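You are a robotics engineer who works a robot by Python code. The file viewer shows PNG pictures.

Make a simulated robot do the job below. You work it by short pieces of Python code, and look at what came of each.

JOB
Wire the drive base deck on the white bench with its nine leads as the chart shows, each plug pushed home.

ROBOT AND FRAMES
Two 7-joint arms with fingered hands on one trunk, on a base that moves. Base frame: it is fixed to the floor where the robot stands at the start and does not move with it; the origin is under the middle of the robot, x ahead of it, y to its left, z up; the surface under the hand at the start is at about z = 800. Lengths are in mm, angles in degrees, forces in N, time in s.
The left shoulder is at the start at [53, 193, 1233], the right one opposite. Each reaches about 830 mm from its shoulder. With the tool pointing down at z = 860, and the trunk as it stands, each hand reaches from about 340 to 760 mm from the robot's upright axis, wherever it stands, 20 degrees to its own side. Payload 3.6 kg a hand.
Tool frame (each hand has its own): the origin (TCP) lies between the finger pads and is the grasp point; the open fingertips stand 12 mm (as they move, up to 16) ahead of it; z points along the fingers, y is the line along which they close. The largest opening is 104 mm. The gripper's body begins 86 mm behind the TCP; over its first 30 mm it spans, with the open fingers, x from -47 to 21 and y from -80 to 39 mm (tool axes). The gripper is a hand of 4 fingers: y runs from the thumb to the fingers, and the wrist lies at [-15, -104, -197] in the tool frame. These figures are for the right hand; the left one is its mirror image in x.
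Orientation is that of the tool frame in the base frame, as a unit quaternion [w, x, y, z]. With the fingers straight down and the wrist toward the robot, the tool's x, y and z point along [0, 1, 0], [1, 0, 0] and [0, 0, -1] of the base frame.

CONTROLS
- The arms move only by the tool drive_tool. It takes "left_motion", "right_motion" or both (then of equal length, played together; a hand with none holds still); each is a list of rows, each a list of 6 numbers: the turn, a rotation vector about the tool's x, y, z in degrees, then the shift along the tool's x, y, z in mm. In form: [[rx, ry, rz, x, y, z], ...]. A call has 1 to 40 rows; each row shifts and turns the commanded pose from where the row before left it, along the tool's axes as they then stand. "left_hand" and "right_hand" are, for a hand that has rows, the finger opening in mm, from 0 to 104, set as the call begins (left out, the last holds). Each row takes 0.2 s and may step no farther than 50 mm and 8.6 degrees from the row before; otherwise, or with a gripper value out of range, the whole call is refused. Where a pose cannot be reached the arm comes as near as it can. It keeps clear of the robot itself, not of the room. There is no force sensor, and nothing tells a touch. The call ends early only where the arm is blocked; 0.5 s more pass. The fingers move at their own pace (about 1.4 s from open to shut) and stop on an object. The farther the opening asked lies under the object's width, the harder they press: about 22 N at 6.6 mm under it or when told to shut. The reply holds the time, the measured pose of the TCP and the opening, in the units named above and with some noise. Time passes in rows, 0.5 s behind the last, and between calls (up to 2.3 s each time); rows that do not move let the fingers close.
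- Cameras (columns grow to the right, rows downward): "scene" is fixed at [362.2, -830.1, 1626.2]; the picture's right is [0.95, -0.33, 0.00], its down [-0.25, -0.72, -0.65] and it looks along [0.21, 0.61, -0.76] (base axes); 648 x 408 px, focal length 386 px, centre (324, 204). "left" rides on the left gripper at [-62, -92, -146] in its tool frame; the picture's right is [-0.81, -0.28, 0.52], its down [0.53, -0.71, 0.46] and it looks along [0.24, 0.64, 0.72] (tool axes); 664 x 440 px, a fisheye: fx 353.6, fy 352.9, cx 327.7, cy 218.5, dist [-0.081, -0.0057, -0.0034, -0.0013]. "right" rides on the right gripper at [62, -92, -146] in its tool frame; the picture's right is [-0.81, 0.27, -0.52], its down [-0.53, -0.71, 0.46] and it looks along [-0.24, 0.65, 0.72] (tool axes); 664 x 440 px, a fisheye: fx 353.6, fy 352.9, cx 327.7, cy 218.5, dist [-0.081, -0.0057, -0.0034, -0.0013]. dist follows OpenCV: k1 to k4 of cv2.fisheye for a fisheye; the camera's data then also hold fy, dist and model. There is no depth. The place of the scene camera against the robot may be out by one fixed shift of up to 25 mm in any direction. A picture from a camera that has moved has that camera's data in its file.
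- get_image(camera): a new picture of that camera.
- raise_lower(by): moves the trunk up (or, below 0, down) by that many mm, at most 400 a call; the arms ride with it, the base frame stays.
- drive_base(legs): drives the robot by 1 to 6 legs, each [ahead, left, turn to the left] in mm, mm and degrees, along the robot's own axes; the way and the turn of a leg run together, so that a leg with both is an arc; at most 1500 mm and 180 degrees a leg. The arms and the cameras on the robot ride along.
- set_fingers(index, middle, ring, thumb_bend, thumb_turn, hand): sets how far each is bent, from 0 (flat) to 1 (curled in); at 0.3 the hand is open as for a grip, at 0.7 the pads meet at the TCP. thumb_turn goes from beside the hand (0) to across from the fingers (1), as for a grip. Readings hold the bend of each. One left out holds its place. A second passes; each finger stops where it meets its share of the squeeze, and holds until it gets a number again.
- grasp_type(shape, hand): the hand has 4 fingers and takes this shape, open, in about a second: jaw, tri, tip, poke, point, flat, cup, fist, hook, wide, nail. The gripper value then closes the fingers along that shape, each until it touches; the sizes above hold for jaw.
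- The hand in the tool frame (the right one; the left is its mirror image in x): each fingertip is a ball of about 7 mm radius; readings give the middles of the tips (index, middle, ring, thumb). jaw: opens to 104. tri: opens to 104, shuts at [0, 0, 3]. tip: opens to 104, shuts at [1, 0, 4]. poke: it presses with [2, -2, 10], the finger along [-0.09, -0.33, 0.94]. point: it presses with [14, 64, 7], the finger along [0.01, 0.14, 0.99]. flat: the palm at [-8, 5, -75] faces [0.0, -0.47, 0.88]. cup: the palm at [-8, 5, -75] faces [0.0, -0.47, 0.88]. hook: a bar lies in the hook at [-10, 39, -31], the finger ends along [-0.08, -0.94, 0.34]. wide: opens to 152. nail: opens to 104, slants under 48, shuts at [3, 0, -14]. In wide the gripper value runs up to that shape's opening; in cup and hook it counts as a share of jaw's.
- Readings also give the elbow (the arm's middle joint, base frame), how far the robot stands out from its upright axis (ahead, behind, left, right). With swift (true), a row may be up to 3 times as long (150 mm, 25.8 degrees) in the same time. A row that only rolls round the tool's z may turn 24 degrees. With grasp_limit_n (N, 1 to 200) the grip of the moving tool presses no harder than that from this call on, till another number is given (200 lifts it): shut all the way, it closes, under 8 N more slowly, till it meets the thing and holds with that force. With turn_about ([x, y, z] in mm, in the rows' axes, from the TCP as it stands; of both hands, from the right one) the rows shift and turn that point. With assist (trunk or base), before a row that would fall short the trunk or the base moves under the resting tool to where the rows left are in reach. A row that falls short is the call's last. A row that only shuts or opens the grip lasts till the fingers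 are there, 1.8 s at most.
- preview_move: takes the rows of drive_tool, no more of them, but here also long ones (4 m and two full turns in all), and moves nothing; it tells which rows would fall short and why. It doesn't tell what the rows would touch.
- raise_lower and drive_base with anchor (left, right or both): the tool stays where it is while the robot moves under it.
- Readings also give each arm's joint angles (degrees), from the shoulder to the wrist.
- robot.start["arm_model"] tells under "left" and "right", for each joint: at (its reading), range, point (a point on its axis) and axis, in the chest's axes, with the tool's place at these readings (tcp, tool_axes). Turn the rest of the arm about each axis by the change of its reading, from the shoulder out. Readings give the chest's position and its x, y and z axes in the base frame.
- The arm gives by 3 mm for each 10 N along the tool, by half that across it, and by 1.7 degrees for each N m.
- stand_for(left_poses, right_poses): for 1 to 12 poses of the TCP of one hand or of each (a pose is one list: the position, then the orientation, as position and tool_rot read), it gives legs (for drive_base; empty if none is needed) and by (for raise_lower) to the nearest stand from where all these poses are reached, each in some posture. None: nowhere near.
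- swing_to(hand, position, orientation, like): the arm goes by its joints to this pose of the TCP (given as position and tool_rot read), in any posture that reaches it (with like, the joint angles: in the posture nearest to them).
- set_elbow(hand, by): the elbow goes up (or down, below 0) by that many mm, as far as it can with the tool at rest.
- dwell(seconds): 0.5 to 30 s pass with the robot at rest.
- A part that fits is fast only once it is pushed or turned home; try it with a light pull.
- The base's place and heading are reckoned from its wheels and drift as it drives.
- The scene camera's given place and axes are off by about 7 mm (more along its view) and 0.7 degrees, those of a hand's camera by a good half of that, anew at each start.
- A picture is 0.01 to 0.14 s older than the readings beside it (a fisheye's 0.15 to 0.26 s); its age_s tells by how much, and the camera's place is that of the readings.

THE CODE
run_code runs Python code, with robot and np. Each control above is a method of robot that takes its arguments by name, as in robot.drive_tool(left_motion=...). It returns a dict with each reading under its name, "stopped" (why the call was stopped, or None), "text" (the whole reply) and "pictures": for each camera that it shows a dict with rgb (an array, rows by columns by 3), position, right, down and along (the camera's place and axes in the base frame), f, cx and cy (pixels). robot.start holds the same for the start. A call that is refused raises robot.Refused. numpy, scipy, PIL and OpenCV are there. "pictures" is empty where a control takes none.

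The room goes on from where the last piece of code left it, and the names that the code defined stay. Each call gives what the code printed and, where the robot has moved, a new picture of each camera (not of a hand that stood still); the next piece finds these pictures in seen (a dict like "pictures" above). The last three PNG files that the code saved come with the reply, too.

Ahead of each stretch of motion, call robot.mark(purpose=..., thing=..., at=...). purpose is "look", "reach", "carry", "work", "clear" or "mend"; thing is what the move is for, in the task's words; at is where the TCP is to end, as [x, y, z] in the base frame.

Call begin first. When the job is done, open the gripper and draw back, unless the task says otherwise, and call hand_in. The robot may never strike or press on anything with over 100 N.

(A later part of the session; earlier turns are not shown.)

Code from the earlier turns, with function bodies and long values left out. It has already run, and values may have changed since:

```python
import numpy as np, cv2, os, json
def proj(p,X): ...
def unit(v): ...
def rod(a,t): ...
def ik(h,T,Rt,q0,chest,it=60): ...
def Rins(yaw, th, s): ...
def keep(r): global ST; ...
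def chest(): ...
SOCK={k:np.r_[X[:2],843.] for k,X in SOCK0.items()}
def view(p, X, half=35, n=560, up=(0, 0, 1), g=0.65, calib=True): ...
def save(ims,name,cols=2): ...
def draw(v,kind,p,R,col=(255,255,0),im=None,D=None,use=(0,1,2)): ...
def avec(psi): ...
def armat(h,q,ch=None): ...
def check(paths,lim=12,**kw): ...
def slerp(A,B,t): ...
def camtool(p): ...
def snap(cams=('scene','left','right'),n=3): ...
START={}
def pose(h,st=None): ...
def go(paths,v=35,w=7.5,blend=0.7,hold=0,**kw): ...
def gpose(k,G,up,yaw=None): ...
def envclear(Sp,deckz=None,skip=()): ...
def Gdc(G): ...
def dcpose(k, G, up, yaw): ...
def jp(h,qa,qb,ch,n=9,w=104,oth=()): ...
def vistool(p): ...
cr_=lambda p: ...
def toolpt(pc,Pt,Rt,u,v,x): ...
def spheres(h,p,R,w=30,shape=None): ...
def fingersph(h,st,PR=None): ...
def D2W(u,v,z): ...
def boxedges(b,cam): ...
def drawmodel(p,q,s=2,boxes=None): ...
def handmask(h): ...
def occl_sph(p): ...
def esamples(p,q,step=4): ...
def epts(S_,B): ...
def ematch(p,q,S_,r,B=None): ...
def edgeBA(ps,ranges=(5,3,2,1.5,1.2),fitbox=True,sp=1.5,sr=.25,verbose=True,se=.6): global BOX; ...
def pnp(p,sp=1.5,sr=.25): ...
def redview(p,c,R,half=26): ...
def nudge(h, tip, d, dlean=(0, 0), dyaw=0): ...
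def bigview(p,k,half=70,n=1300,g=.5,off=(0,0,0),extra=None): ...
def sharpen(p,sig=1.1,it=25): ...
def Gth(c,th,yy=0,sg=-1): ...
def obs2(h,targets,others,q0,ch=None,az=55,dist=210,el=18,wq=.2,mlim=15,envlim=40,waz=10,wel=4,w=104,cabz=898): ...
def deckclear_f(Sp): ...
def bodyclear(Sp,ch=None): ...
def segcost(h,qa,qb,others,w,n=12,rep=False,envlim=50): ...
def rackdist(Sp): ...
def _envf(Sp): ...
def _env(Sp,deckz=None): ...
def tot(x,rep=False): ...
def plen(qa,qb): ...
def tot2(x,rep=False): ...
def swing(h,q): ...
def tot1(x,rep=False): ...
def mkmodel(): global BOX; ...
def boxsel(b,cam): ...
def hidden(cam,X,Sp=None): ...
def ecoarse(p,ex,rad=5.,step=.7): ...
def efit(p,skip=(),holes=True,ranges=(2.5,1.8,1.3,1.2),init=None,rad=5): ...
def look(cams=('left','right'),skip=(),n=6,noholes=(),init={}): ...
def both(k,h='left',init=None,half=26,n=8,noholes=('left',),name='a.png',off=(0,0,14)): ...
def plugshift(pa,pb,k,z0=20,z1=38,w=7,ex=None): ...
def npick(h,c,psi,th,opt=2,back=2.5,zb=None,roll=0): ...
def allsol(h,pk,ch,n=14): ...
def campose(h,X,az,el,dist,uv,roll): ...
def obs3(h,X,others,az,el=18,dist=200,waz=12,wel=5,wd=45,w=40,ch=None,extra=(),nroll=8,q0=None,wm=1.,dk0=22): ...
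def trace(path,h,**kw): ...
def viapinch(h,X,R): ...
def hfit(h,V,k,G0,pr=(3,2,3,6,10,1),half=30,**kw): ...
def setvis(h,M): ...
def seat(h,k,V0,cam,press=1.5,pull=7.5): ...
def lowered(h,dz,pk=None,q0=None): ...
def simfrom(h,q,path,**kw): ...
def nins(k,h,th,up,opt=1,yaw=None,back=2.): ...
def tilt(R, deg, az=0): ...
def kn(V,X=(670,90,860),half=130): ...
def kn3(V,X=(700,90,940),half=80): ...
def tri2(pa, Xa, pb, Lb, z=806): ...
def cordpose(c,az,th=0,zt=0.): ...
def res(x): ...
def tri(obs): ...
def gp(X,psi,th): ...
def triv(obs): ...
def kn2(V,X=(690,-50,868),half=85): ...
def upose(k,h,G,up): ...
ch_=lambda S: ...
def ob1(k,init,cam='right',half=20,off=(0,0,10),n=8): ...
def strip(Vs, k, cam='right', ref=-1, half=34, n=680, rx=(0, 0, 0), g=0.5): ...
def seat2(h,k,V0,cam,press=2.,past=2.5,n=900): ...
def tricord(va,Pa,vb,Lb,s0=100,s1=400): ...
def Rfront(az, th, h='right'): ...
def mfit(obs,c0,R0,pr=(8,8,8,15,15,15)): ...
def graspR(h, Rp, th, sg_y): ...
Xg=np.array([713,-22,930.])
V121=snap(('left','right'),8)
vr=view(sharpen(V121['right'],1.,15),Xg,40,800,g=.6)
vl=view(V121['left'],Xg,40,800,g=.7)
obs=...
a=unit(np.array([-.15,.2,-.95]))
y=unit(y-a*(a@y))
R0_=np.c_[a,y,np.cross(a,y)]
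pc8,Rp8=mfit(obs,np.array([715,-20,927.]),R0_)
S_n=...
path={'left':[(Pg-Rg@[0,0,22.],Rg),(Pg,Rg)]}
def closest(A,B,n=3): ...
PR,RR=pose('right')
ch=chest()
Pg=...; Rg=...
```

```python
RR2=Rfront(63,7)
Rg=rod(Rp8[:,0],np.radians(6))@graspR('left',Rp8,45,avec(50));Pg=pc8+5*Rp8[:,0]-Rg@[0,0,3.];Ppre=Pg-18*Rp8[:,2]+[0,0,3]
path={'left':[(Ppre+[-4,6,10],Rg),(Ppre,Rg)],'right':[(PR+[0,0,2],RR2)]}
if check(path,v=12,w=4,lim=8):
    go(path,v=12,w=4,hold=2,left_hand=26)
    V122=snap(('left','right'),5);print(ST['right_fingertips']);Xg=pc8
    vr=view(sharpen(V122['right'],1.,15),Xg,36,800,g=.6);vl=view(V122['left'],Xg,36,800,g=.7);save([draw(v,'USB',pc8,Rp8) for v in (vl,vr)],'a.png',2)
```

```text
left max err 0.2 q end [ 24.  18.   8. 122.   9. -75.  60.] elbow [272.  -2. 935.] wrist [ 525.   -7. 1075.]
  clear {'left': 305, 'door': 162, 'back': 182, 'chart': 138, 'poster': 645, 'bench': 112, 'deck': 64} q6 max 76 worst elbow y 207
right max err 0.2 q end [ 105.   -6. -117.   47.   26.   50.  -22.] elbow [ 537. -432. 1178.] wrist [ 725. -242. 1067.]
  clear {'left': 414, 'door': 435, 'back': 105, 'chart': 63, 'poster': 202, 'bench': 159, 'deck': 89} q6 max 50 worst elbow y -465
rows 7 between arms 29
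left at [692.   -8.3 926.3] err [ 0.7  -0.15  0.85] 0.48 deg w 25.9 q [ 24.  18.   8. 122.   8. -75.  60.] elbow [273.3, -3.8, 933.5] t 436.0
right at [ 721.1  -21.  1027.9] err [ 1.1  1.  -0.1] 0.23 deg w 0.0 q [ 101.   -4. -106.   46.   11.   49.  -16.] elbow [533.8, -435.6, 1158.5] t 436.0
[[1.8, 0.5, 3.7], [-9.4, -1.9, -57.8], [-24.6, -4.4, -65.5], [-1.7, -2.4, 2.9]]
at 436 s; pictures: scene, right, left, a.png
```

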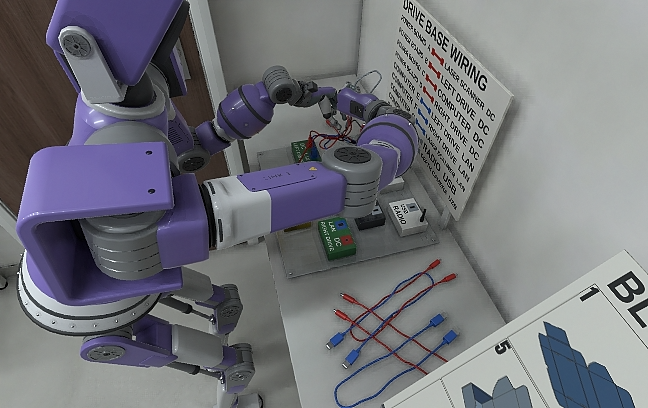

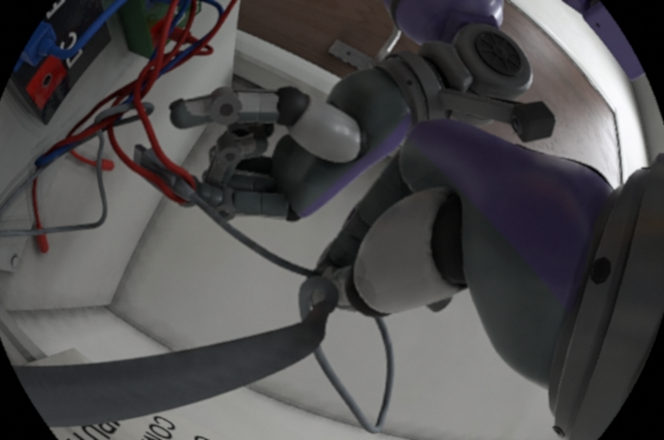

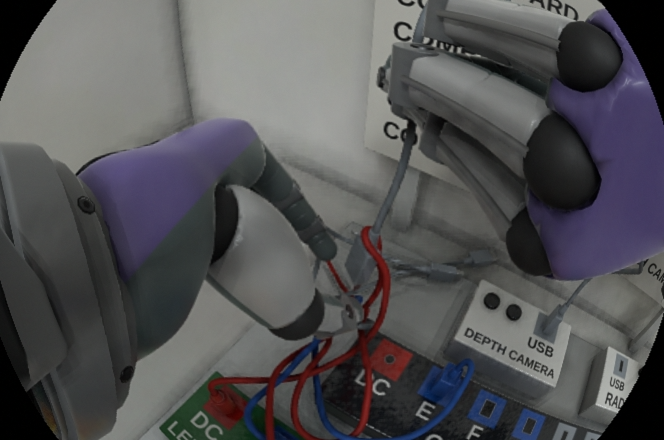

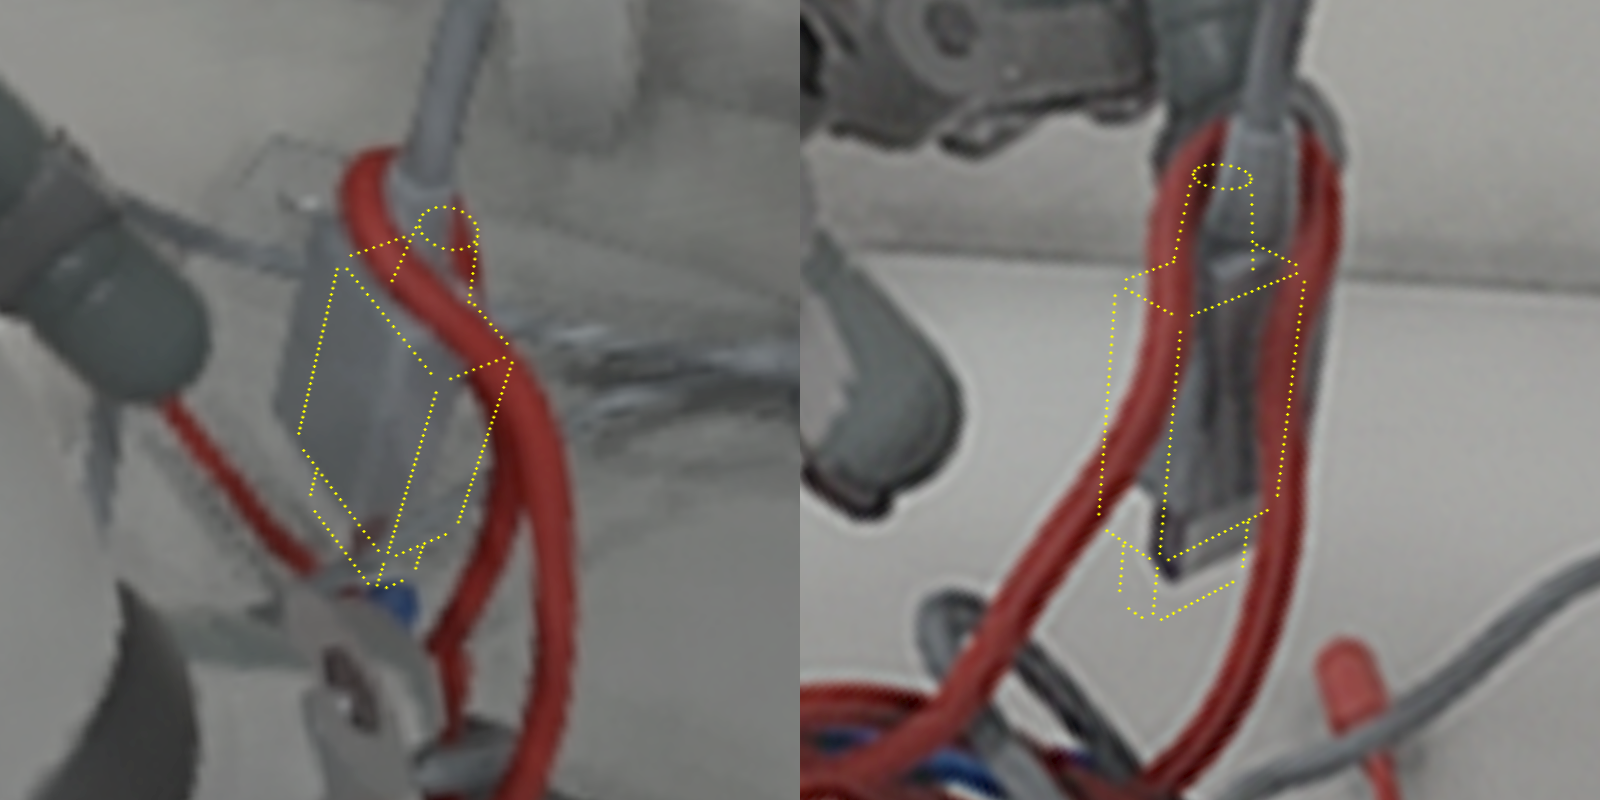

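```python
obs=[(vl,(-12.5,7.75,-4),(309,226),5),(vl,(-12.5,-7.75,-4),(404,337),8),(vl,(12.5,7.75,-4),(276,410),5),(vl,(12.5,-7.75,-4),(355,508),10),(vr,(12.5,-7.75,-4),(338,488),6),(vr,(21,-6,1),(372,580),6),(vr,(12.5,7.75,4),(500,470),15),(vr,(-12.5,7.75,4),(540,235),12),(vr,(-22,0,0),(462,130),6),(vl,(-22,0,0),(425,192),8)]
pc9,Rp9=mfit(obs,pc8+[3,2,3],Rp8);print(pc9,Rp9.round(2))
save([draw(v,'USB',pc9,Rp9) for v in (vl,vr)],'a.png',2)
S_n=tricord(vl,[(420,285),(490,350),(535,430),(555,530),(552,640)],vr,[(415,130),(375,190),(368,280),(355,380),(320,460),(260,540),(200,640),(130,740)]);print(((S_n[:,:3]-pc9)@Rp9).round(1),S_n[:,3])
P_,R_=camtool(V122['left']);print('in tool',R_.T@(pc9-P_),(R_.T@Rp9).round(2),ST['left_fingertips'])
```

```text
res [-0.2 -1.9  1.  -0.3 -0.6 -1.2  1.1  1.  -1.6  0.7  0.1  0.8  0.1  0.1 -0.6 -0.1 -1.4  1.8 -1.2 -1.6]
[709.77 -17.04 923.88] [[-0.11  0.56  0.82]
 [ 0.14  0.83 -0.54]
 [-0.98  0.05 -0.17]]
[[-16.6  -6.2  -3. ]
 [-11.4 -11.5   1.7]
 [ -4.2 -16.3   4.8]
 [  3.3 -22.    4.6]
 [ 12.1 -27.3   2.6]] [0.7 0.5 1.  0.6 1.3]
in tool [-14.92   6.27  12.77] [[ 0.7   0.11 -0.71]
 [-0.02  0.99  0.14]
 [ 0.72 -0.08  0.69]] [[-0.2, 19.3, 4.3], [9.1, -3.8, -46.1], [25.0, -7.5, -54.1], [0.1, -21.0, 3.0]]
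at 436 s; pictures: a.png
```

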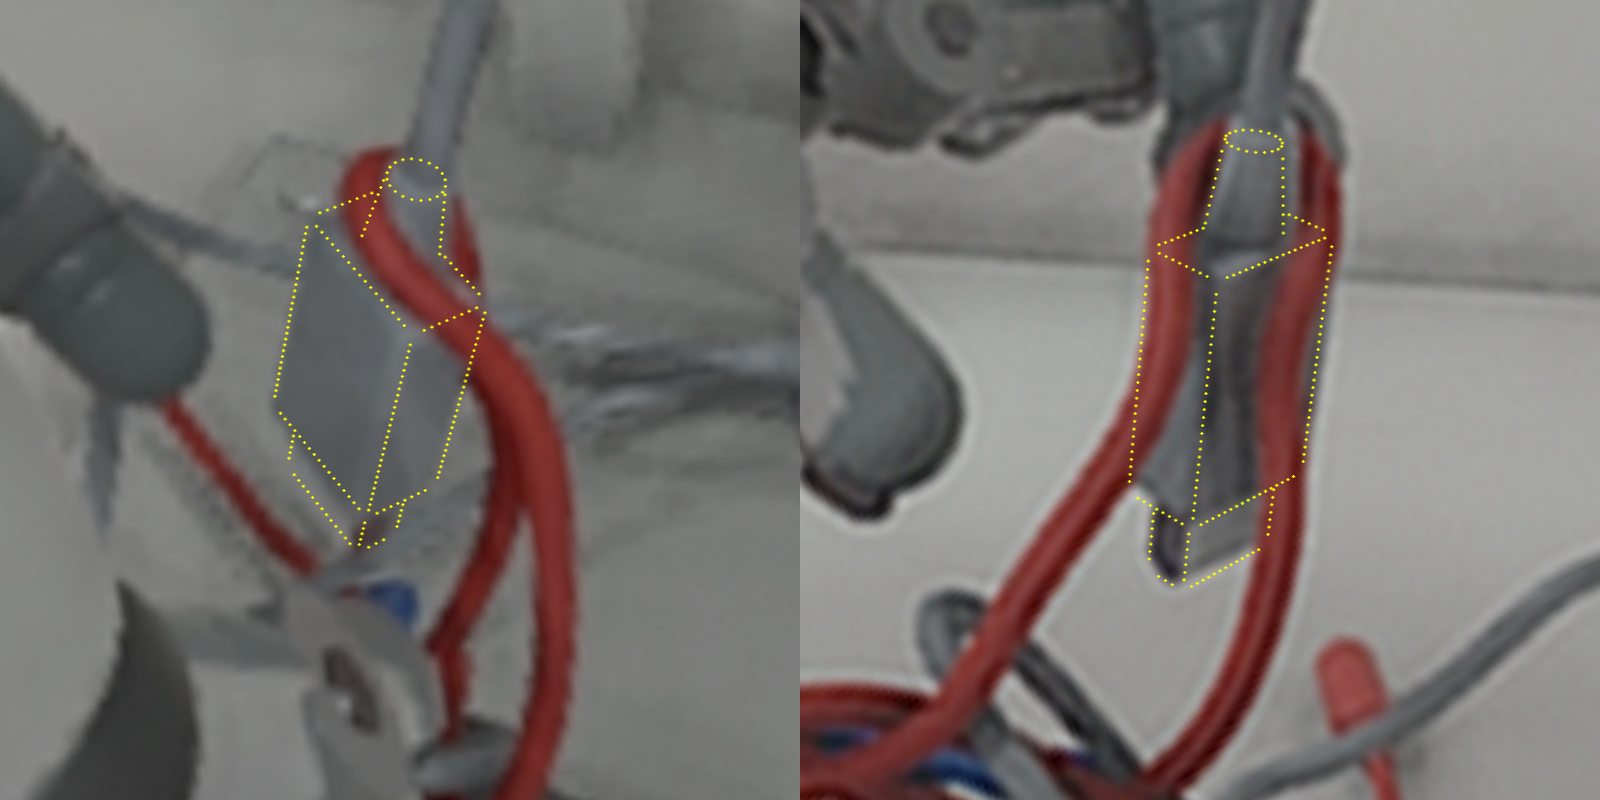

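```python
START['left']=(P_,R_)
Rg=rod(Rp9[:,0],np.radians(5))@graspR('left',Rp9,45,avec(50));Pg=pc9+4.5*Rp9[:,0]+2.2*Rp9[:,1]+.5*Rp9[:,2]-Rg@[0,0,3.3]
path={'left':[(Pg-9*Rp9[:,2]+1.5*Rp9[:,0],Rg),(Pg,Rg)]}
if check(path,v=6,w=4,lim=6):
    go(path,v=6,w=4,hold=2)
    V123=snap(('left','right'),5);Xg=pc9
    vr=view(sharpen(V123['right'],1.,15),Xg,30,800,g=.6);vl=view(V123['left'],Xg,30,800,g=.7);save([draw(v,'USB',pc9,Rp9) for v in (vl,vr)],'a.png',2)
```

```text
left max err 0.1 q end [ 27.  15.   6. 119.   4. -75.  63.] elbow [288. -18. 932.] wrist [ 542.  -20. 1071.]
  clear {'left': 328, 'door': 187, 'back': 165, 'chart': 121, 'poster': 627, 'bench': 100, 'deck': 60} q6 max 75 worst elbow y 190
rows 6 between arms 8
left at [709.7 -12.7 922.3] err [0.33 1.06 0.13] 0.33 deg w 25.7 q [ 27.  15.   7. 119.   4. -75.  62.] elbow [292.2, -18.2, 930.5] t 437.7
at 438 s; pictures: scene, left, a.png
```

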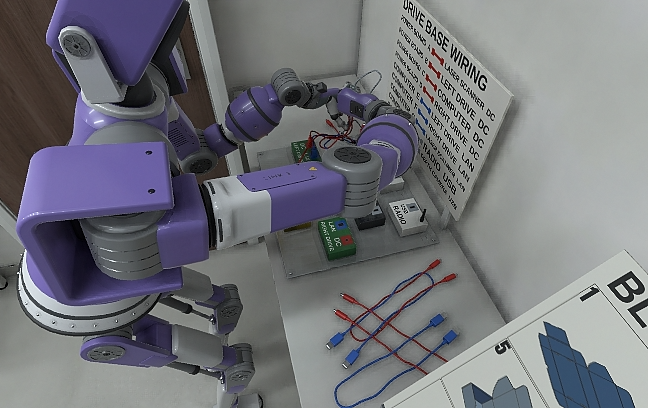

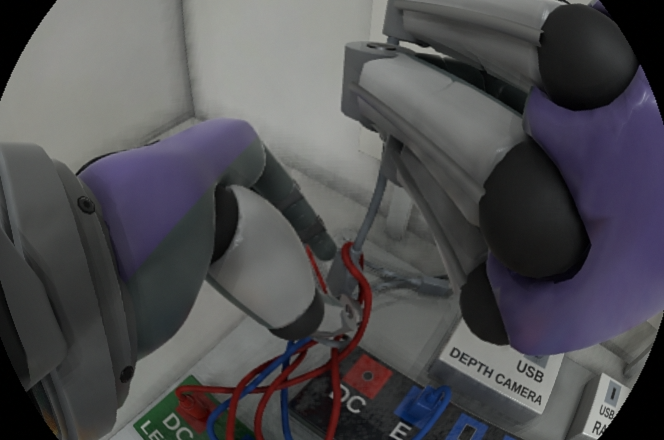

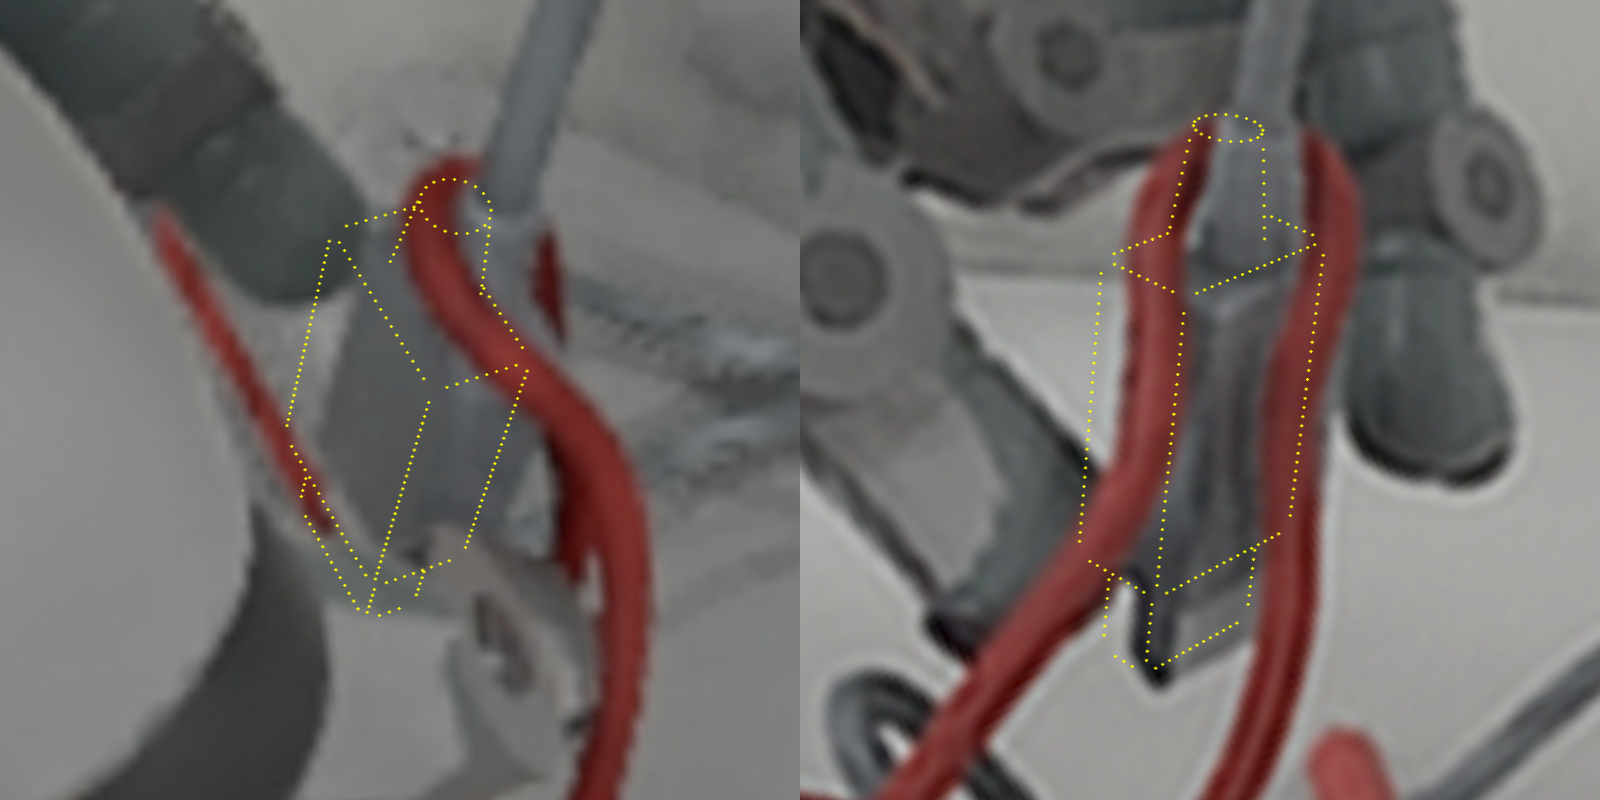

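```python
obs=[(vl,(-12.5,7.75,-4),(372,238),12),(vl,(-12.5,-7.75,-4),(455,395),10),(vl,(12.5,7.75,-4),(320,450),8),(vr,(-12.5,-7.75,4),(420,310),12),(vr,(21,-6,1),(360,685),6),(vr,(12.5,-7.75,4),(375,600),12),(vr,(12.5,7.75,4),(505,540),20),(vr,(-22,0,0),(460,125),6),(vl,(-22,0,0),(502,218),8)]
pc10,Rp10=mfit(obs,pc9+[2,-2,0],Rp9,pr=(5,5,5,8,8,8));print(pc10,Rp10.round(2))
P_,R_=camtool(V123['left']);ft=P_+np.array(ST['left_fingertips'])@R_.T;print('tips in plug frame',((ft[[0,3]]-pc10)@Rp10).round(1))
ims=[draw(v,'USB',pc10,Rp10) for v in (vl,vr)]
for i_,v in zip(ims,[vl,vr]):
    for f in ft[[0,3]]:
        u=proj(v,f);cv2.circle(i_,(int(u[0]),int(u[1])),int(7*v['f']/np.linalg.norm(f-v['position'])),(0,255,255),1)
save(ims,'a.png',2)
```

```text
res [-0.5 -0.7  2.3 -0.9  0.1 -1.7 -0.7 -0.2 -1.   0.1  0.4  1.3  0.   0.1 -1.8  1.8 -1.1 -2.3]
[711.54 -19.45 923.78] [[-0.11  0.52  0.85]
 [ 0.12  0.85 -0.51]
 [-0.99  0.05 -0.15]]
tips in plug frame [[  4.7  22.8   1. ]
 [  4.3 -17.   -5.7]]
at 438 s; pictures: a.png
```

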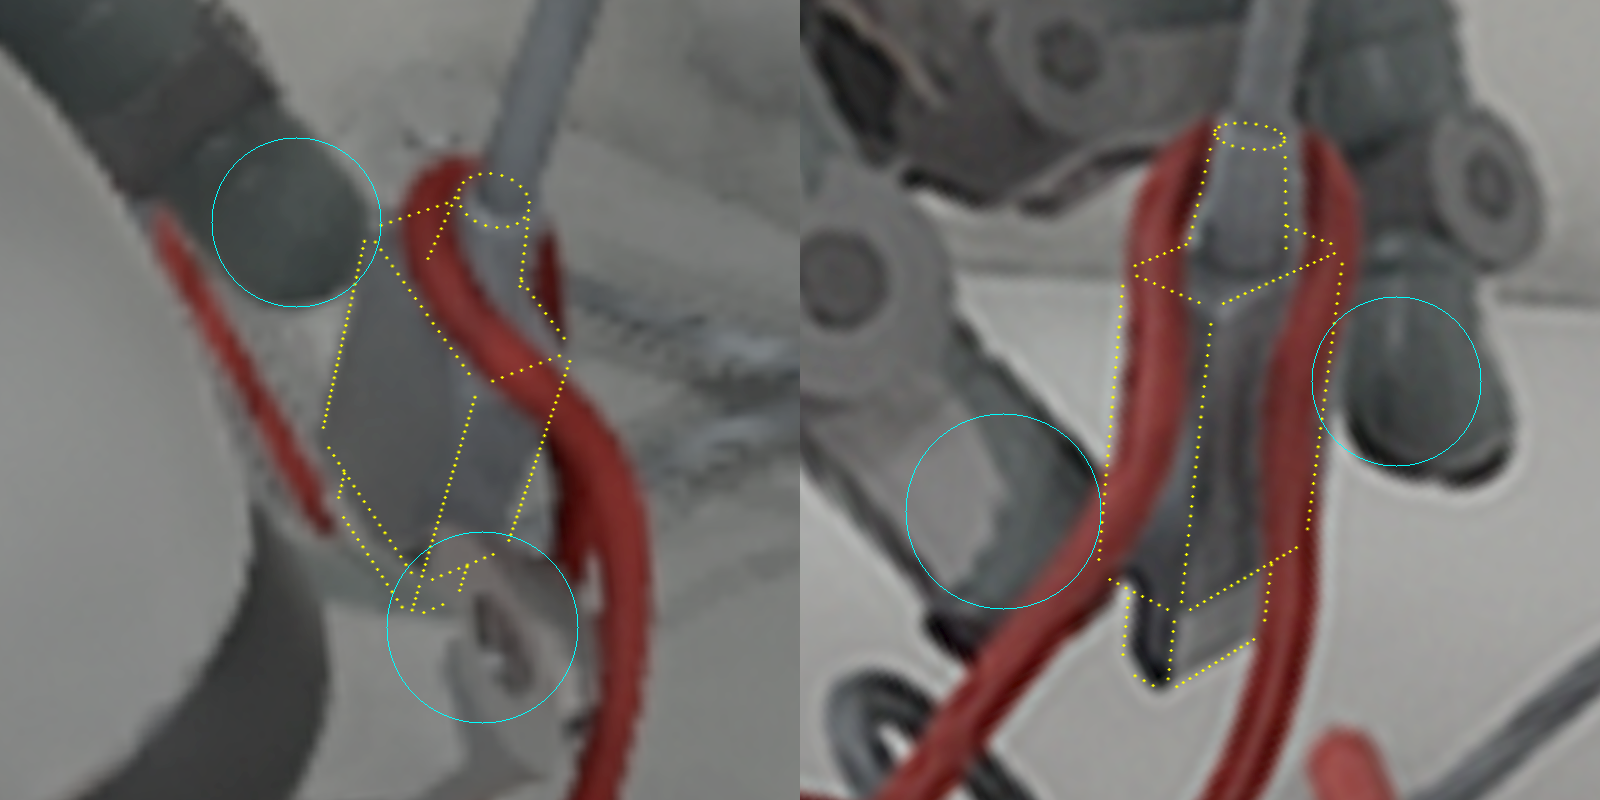

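```python
START['left']=(P_,R_)
Pg=P_+3.0*Rp10[:,2]+1.0*Rp10[:,1]-1.0*Rp10[:,0];Rg=rod(Rp10[:,0],np.radians(-2))@R_
go({'left':[(Pg,Rg)]},v=3,w=2,hold=1)
V124=snap(('left','right'),4);P_,R_=camtool(V124['left'])
vr=view(sharpen(V124['right'],1.,15),Xg,30,800,g=.6);vl=view(V124['left'],Xg,30,800,g=.7);save([draw(v,'USB',pc10,Rp10) for v in (vl,vr)],'a.png',2)
```

```text
left at [714.7 -14.9 923.1] err [ 2.16 -0.81 -0.27] 0.41 deg w 25.6 q [ 28.  14.   6. 118.   1. -75.  64.] elbow [294.5, -23.4, 930.3] t 438.8
at 439 s; pictures: scene, left, a.png
```

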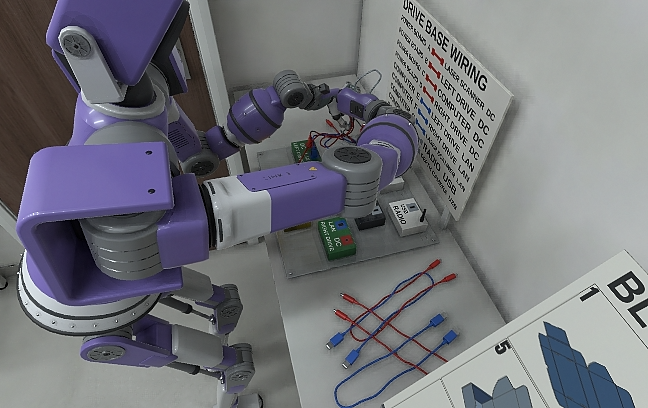

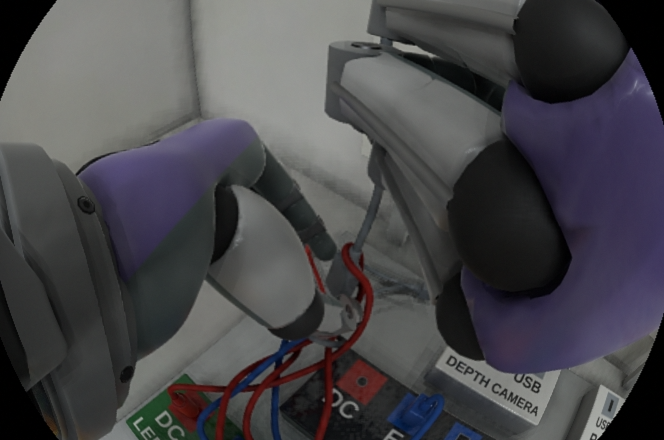

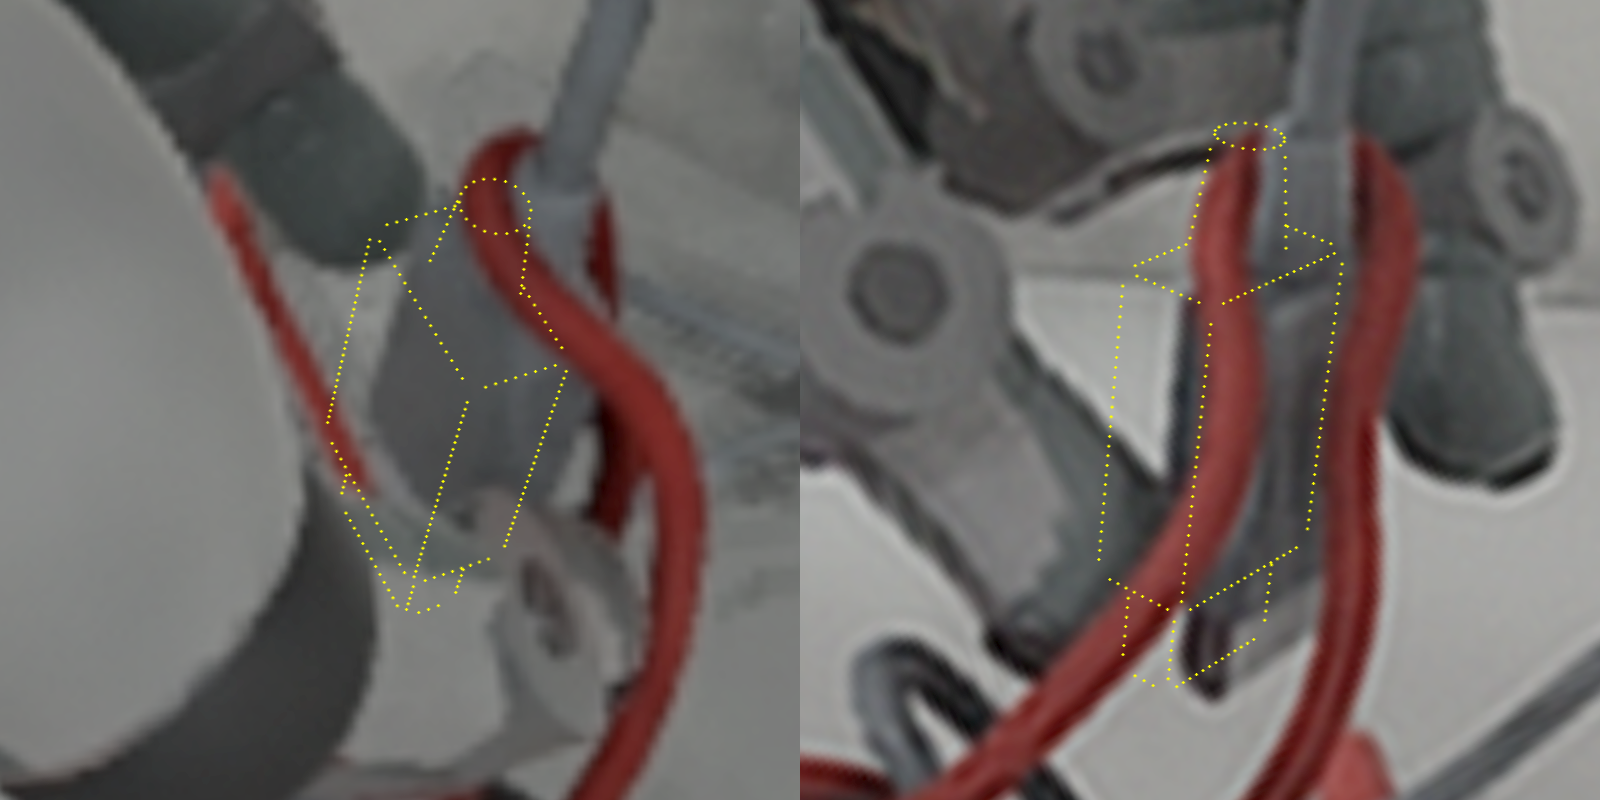

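```python
START['left']=(P_,R_)
Pg=P_+1.2*Rp10[:,1]+3.2*Rp10[:,0]-.5*Rp10[:,2]
go({'left':[(Pg,R_)]},v=3,w=2,hold=2)
V125=snap(('left','right'),4);P_,R_=camtool(V125['left']);Xg=pc10+3*Rp10[:,2]
vr=view(sharpen(V125['right'],1.,15),Xg,30,800,g=.6);vl=view(V125['left'],Xg,30,800,g=.7);save([draw(v,'USB',pc10+4*Rp10[:,2],Rp10) for v in (vl,vr)],'a.png',2)
```

```text
left at [713.4 -12.4 918.7] err [-0.92  0.72 -0.66] 0.19 deg w 24.9 q [ 27.  14.   6. 118.   1. -74.  64.] elbow [288.0, -25.5, 930.8] t 440.2
at 440 s; pictures: scene, left, a.png
```

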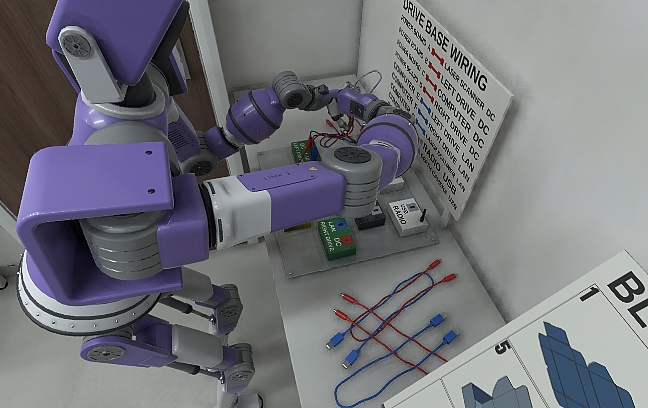

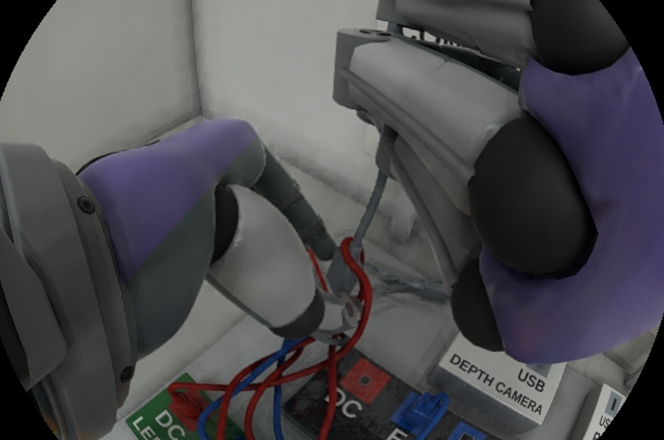

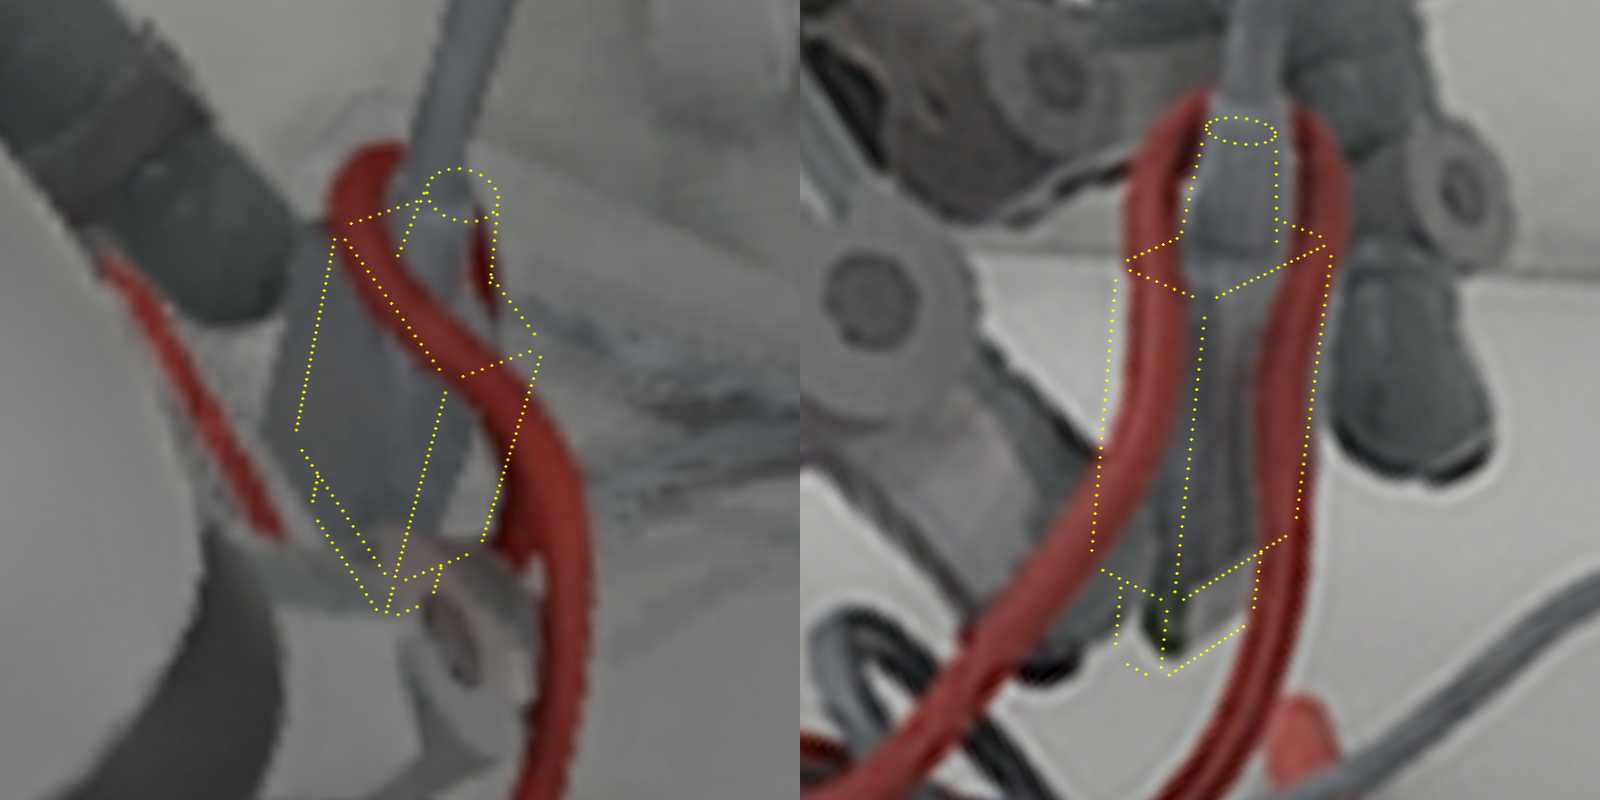

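```python
ft=P_+np.array(ST['left_fingertips'])@R_.T;print(proj(vr,ft[[0,3]]),proj(vl,ft[[0,3]]))
vr2=dict(vr);du=np.array([614,398])-proj(vr,ft[0]);vr2['cx']+=du[0];vr2['cy']+=du[1];print(du)
obs=[(vl,(-12.5,7.75,-4),(298,222),8),(vl,(-12.5,-7.75,-4),(392,365),10),(vl,(12.5,7.75,-4),(260,432),6),(vl,(0,-7.75,4),(470,440),10),(vr2,(-12.5,-7.75,4),(405,295),14),(vr2,(21,-6,1),(368,655),6),(vr2,(12.5,7.75,4),(505,520),20),(vr2,(-22,0,0),(452,100),6),(vl,(-22,0,0),(432,185),8)]
pc11,Rp11=mfit(obs,pc10+[1,1,1],Rp10,pr=(5,5,5,8,8,8));print(pc11,Rp11.round(2))
print('tips in plug frame',((ft[[0,3]]-pc11)@Rp11).round(1))
ims=[draw(v,'USB',pc11,Rp11) for v in (vl,vr2)]
for i_,v in zip(ims,[vl,vr2]):
    for f in ft[[0,3]]:
        u=proj(v,f);cv2.circle(i_,(int(u[0]),int(u[1])),int(7*v['f']/np.linalg.norm(f-v['position'])),(0,255,255),1)
save(ims,'a.png',2)
```

```text
[[572.34 394.13]
 [216.86 533.17]] [[234.17 245.84]
 [435.25 627.1 ]]
[41.66  3.87]
res [ 0.1 -0.2  1.1  1.2  0.4  0.   0.2  1.1  0.9 -1.5 -0.  -1.2  0.6 -0.7  0.6  0.8 -1.5  0.5]
[713.05 -19.41 924.67] [[-0.1   0.54  0.83]
 [ 0.11  0.84 -0.53]
 [-0.99  0.04 -0.15]]
tips in plug frame [[  9.5  24.    1.3]
 [  8.4 -15.9  -2.2]]
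at 440 s; pictures: a.png
```

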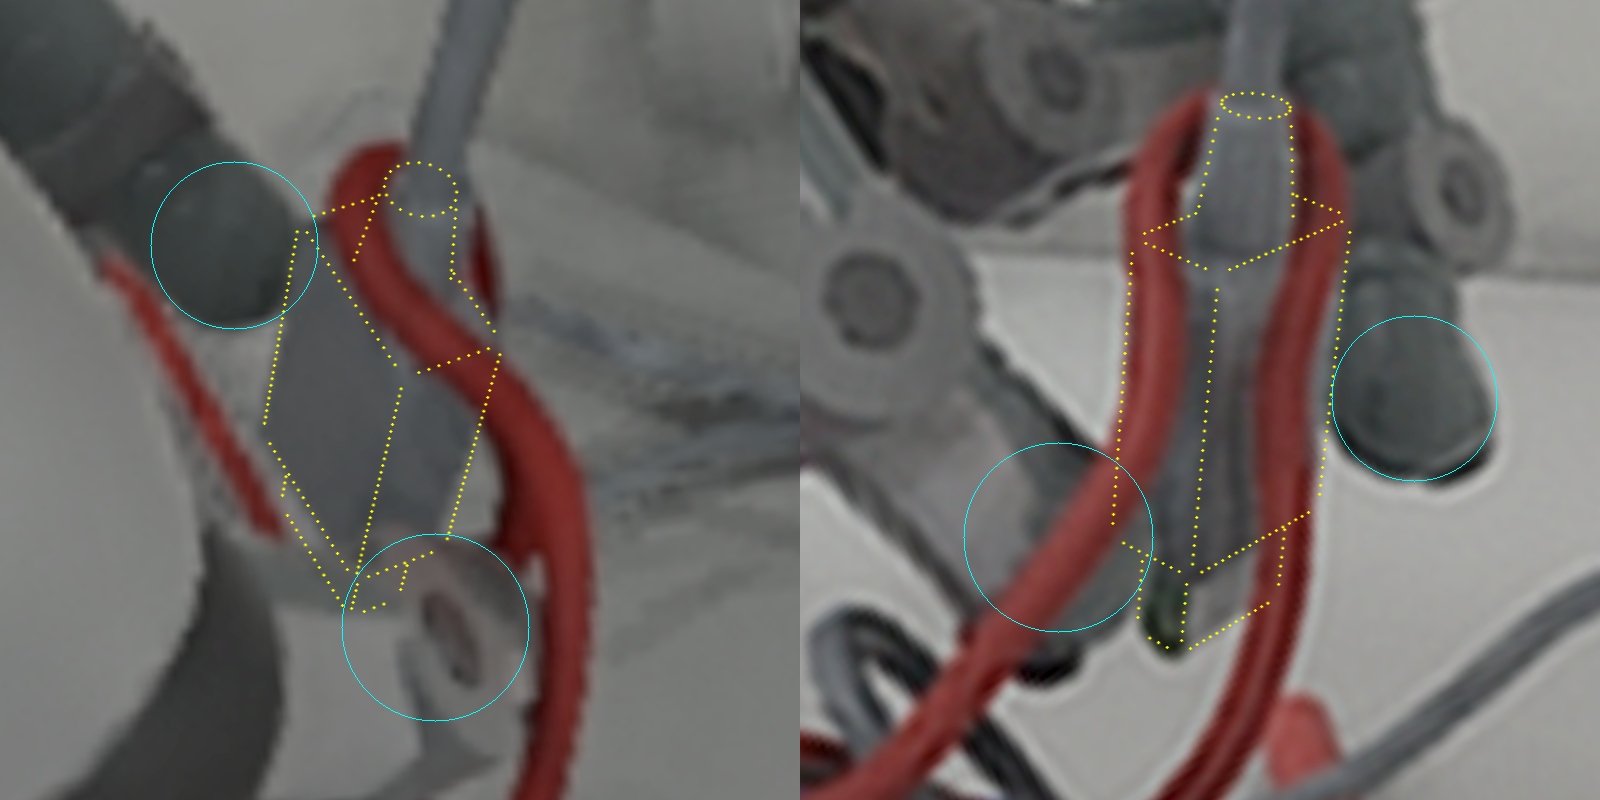

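```python
START['left']=(P_,R_)
go({'left':[(P_-2.2*Rp11[:,0]+.4*Rp11[:,1],R_)]},v=3,w=2)
r=keep(robot.drive_tool(left_motion=[[0]*6]*1,left_hand=0,grasp_limit_n=10));print(ST['left_gripper_width'],ST['left_fingertips'],ST['t'])
V126=snap(('left','right'),2);P_,R_=camtool(V126['left'])
vr=view(sharpen(V126['right'],1.,15),Xg,30,800,g=.6);vl=view(V126['left'],Xg,30,800,g=.7);save([vl,vr],'a.png',2)
```

```text
left at [714.5 -11.8 920.4] err [ 1.62  0.96 -0.53] 0.11 deg w 24.9 q [ 28.  14.   6. 118.   1. -74.  64.] elbow [293.8, -25.1, 931.8] t 441.1
7.5 [[-1.1, 11.8, 4.5], [9.4, -3.1, -52.5], [24.8, -7.2, -61.1], [-0.3, -13.8, 3.3]] 442.6
at 443 s; pictures: scene, left, a.png
```

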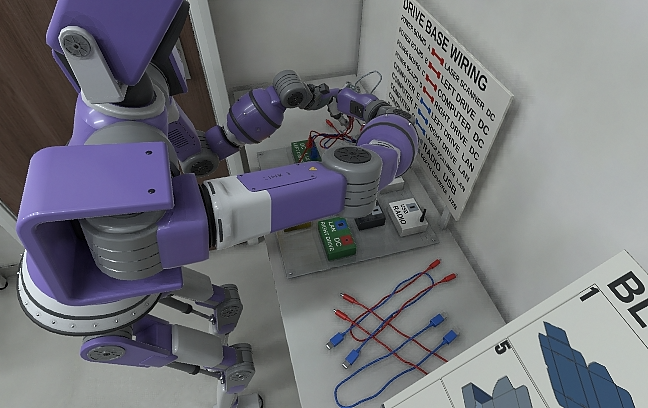

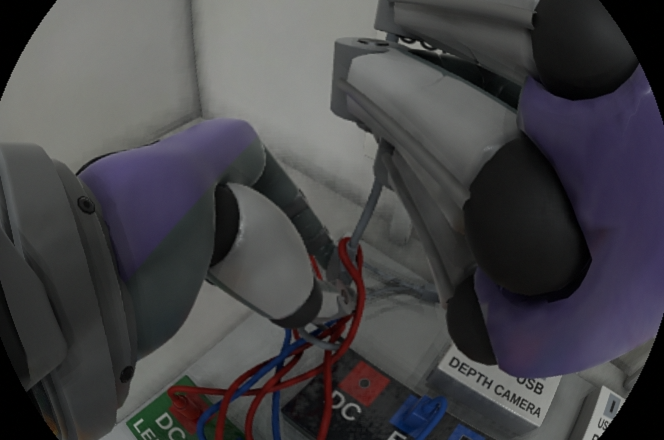

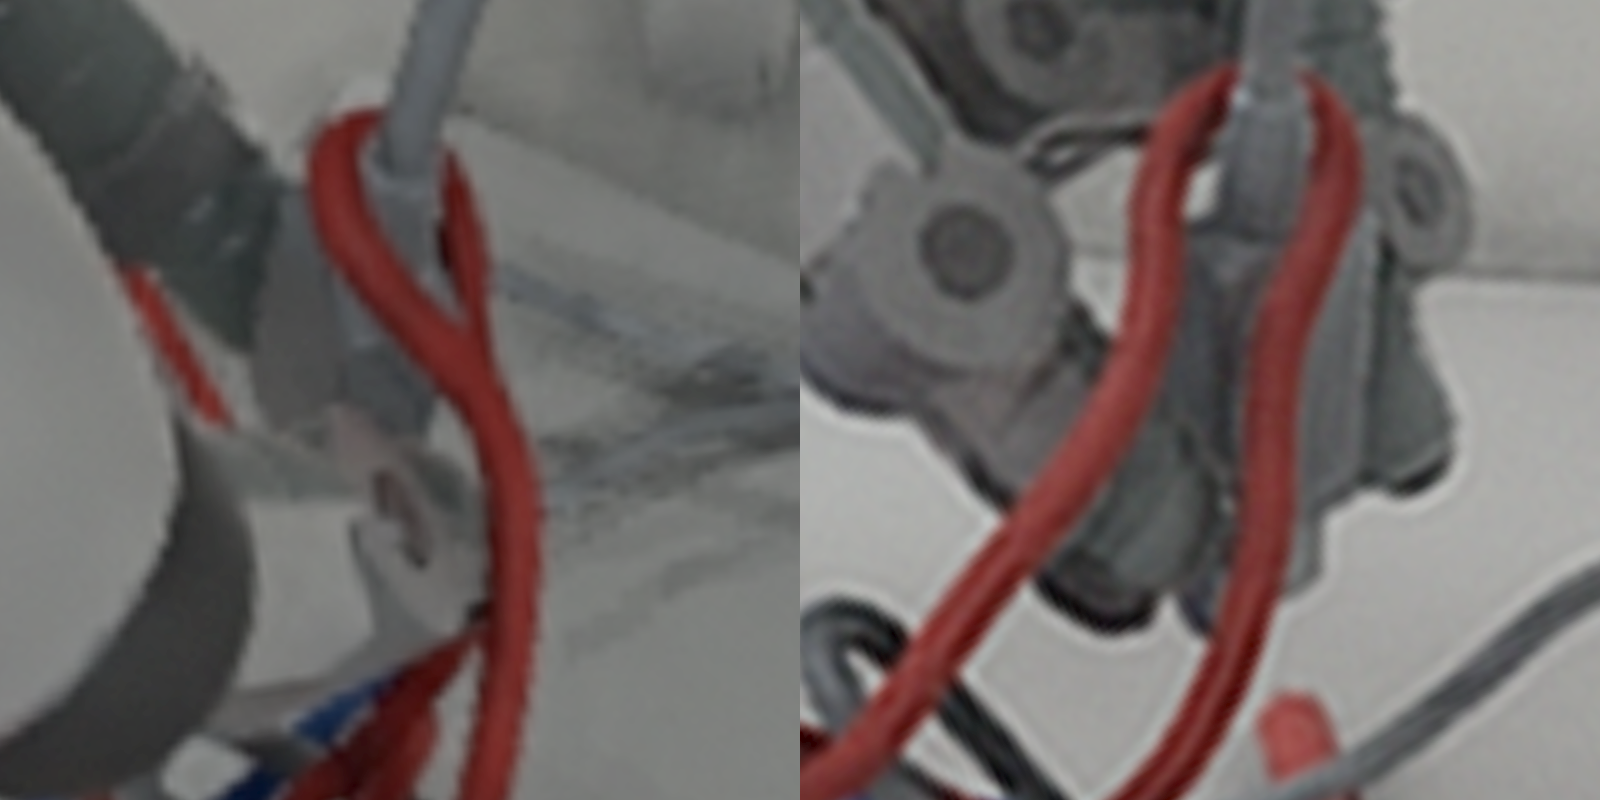

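```python
ch=chest();print(ST['chest position'],ST['left_joint angles'])
G0=(R_.T@(pc11+[1.5,3,0]-P_)*[1,0,1]+[0,-1,0],Gth((0,0,0),45,sg=1)[1]);print(G0)
pkK=gpose('K',G0,12);print(pkK[1].round(2));qK=ik('left',*pkK,[48,36,-45,101,45,-40,53],ch,40)[0];SK=np.r_[spheres('left',*pkK,12),armat('left',qK,ch)];print(qK.round())
for X,yy,th in [((690,110,890),25,90),((690,110,890),10,100),((690,200,890),10,95),((690,200,890),-5,95),((720,110,890),20,80)]:
    R=Rins(yy,th,-1);print(X,yy,th,allsol('left',(np.array(X,float),R),ch,6),envclear(spheres('left',np.array(X,float),R,12)))
oK=obs3('right',SOCK['K'],[SK],75,el=18,dist=200)
```

```text
[215.2, -294.0, 1236.8] [27.7, 13.9, 6.2, 118.0, 1.3, -74.6, 63.7]
(array([-5.12, -1.  , -1.46]), array([[ 0.71,  0.  , -0.71],
       [ 0.  ,  1.  ,  0.  ],
       [ 0.71,  0.  ,  0.71]]))
[[ 0.04  1.   -0.04]
 [ 0.71 -0.06 -0.71]
 [-0.71  0.   -0.71]]
[ 48.  36. -45. 101.  49. -38.  52.]
(690, 110, 890) 25 90 m42 [87, 74, -86, 102, 42, -55, 72] e[339, 190, 1183] c78 {'left': 248, 'door': 247, 'back': 170, 'chart': 142, 'poster': 724, 'bench': 76, 'deck': 79}
(690, 110, 890) 10 100 m41 [81, 73, -79, 103, 40, -55, 54] e[340, 188, 1173] c73 | m25 [108, 72, -112, 103, -139, 50, -118] e[355, 187, 1210] c78 {'left': 261, 'door': 254, 'back': 167, 'chart': 132, 'poster': 718, 'bench': 76, 'deck': 79}
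(690, 200, 890) 10 95 m48 [34, 49, 4, 88, 40, -67, 5] e[306, 137, 1038] c58 | m15 [88, -5, 87, 88, 149, 75, 102] e[521, -102, 1101] c107 {'left': 167, 'door': 167, 'back': 172, 'chart': 190, 'poster': 820, 'bench': 76, 'deck': 144}
(690, 200, 890) -5 95 m61 [38, 66, -16, 83, 66, -51, -6] e[298, 181, 1108] c58 {'left': 153, 'door': 148, 'back': 171, 'chart': 185, 'poster': 845, 'bench': 76, 'deck': 158}
(720, 110, 890) 20 80 m51 [44, 61, -24, 93, 48, -56, 42] e[319, 166, 1090] c66 {'left': 235, 'door': 223, 'back': 142, 'chart': 120, 'poster': 755, 'bench': 76, 'deck': 101}
J 2.2 az/el/d 81 18 220 uv [181. 274.] tcp [ 730. -312.  910.] cam [ 654. -479.  907.] q [  95.   29. -117.   58.   26.   62.   25.] elbow [ 500. -619. 1133.] env 33 deck 31 other 32 body 232 turn 65
J 1.5 az/el/d 81 18 201 uv [157. 350.] tcp [ 672. -282.  940.] cam [ 658. -461.  901.] q [  96.   29. -116.   64.   17.   72.    5.] elbow [ 502. -618. 1138.] env 35 deck 75 other 34 body 232 turn 40
J 1.6 az/el/d 83 18 194 uv [127. 338.] tcp [ 667. -279.  951.] cam [ 665. -455.  899.] q [  96.   30. -114.   65.   15.   74.   -2.] elbow [ 501. -620. 1136.] env 34 deck 86 other 41 body 233 turn 32
at 443 s; pictures: none, as the robot has not moved
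```

```python
START.pop('right',None);PR,RR=pose('right');Po,Ro=oK[2];Po=Po+[-4,-28,2];print(Po,Ro.round(2))
path={'right':[(PR-RR@[0,0,28.]+[0,-4,10],RR),(np.array([690,-150,1050.]),slerp(RR,Ro,.4)),(Po+[0,0,45],Ro),(Po,Ro)]}
ok=check(path,v=35,lim=6);trace(path,'right',v=35)
if ok:
    robot.mark(purpose='clear',thing='grey cord; then watch socket K',at=Po.round().tolist())
    r=keep(robot.drive_tool(right_motion=[[0]*6]*1,right_hand=30));print(ST['right_fingertips'])
    go(path,v=35,hold=1)
    V127=snap(('scene','left','right'),2);print(ST['left_fingertips'])
    save([view(sharpen(V127['scene'],.7,8),(720,-80,900),170,900,g=.8),view(sharpen(V127['right'],1.,15),(720,-60,900),130,900,g=.6)],'a.png',2)
```

```text
[ 667.56 -309.94  942.29] [[-0.68 -0.69  0.24]
 [-0.14  0.44  0.89]
 [-0.72  0.57 -0.4 ]]
right max err 0.1 q end [  97.   33. -117.   65.   18.   74.    4.] elbow [ 496. -635. 1145.] wrist [ 702. -529.  972.]
  clear {'left': 417, 'door': 444, 'back': 105, 'chart': 63, 'poster': 7, 'bench': 77, 'deck': 89} q6 max 74 worst elbow y -658
rows 13 between arms 2
NOT OK: every row is in reach
    [ 101.   -4. -106.   46.   11.   49.  -16.] 0.0 [ 534. -437. 1160.]
    [ 103.    3. -106.   58.   12.   45.  -16.] 0.1 [ 541. -477. 1171.]
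    [ 106.   15. -107.   71.   14.   46.  -10.] 0.0 [ 538. -540. 1185.]
    [ 107.   24. -110.   77.   16.   51.   -4.] 0.0 [ 527. -588. 1190.]
    [ 105.   30. -113.   77.   17.   59.    1.] 0.0 [ 512. -622. 1184.]
    [ 104.   35. -116.   74.   18.   68.    6.] 0.0 [ 497. -647. 1176.]
    [  98.   33. -117.   66.   18.   74.    5.] 0.0 [ 496. -636. 1148.]
    [  97.   33. -117.   65.   18.   74.    4.] 0.0 [ 496. -635. 1145.]
at 443 s; pictures: scene
```

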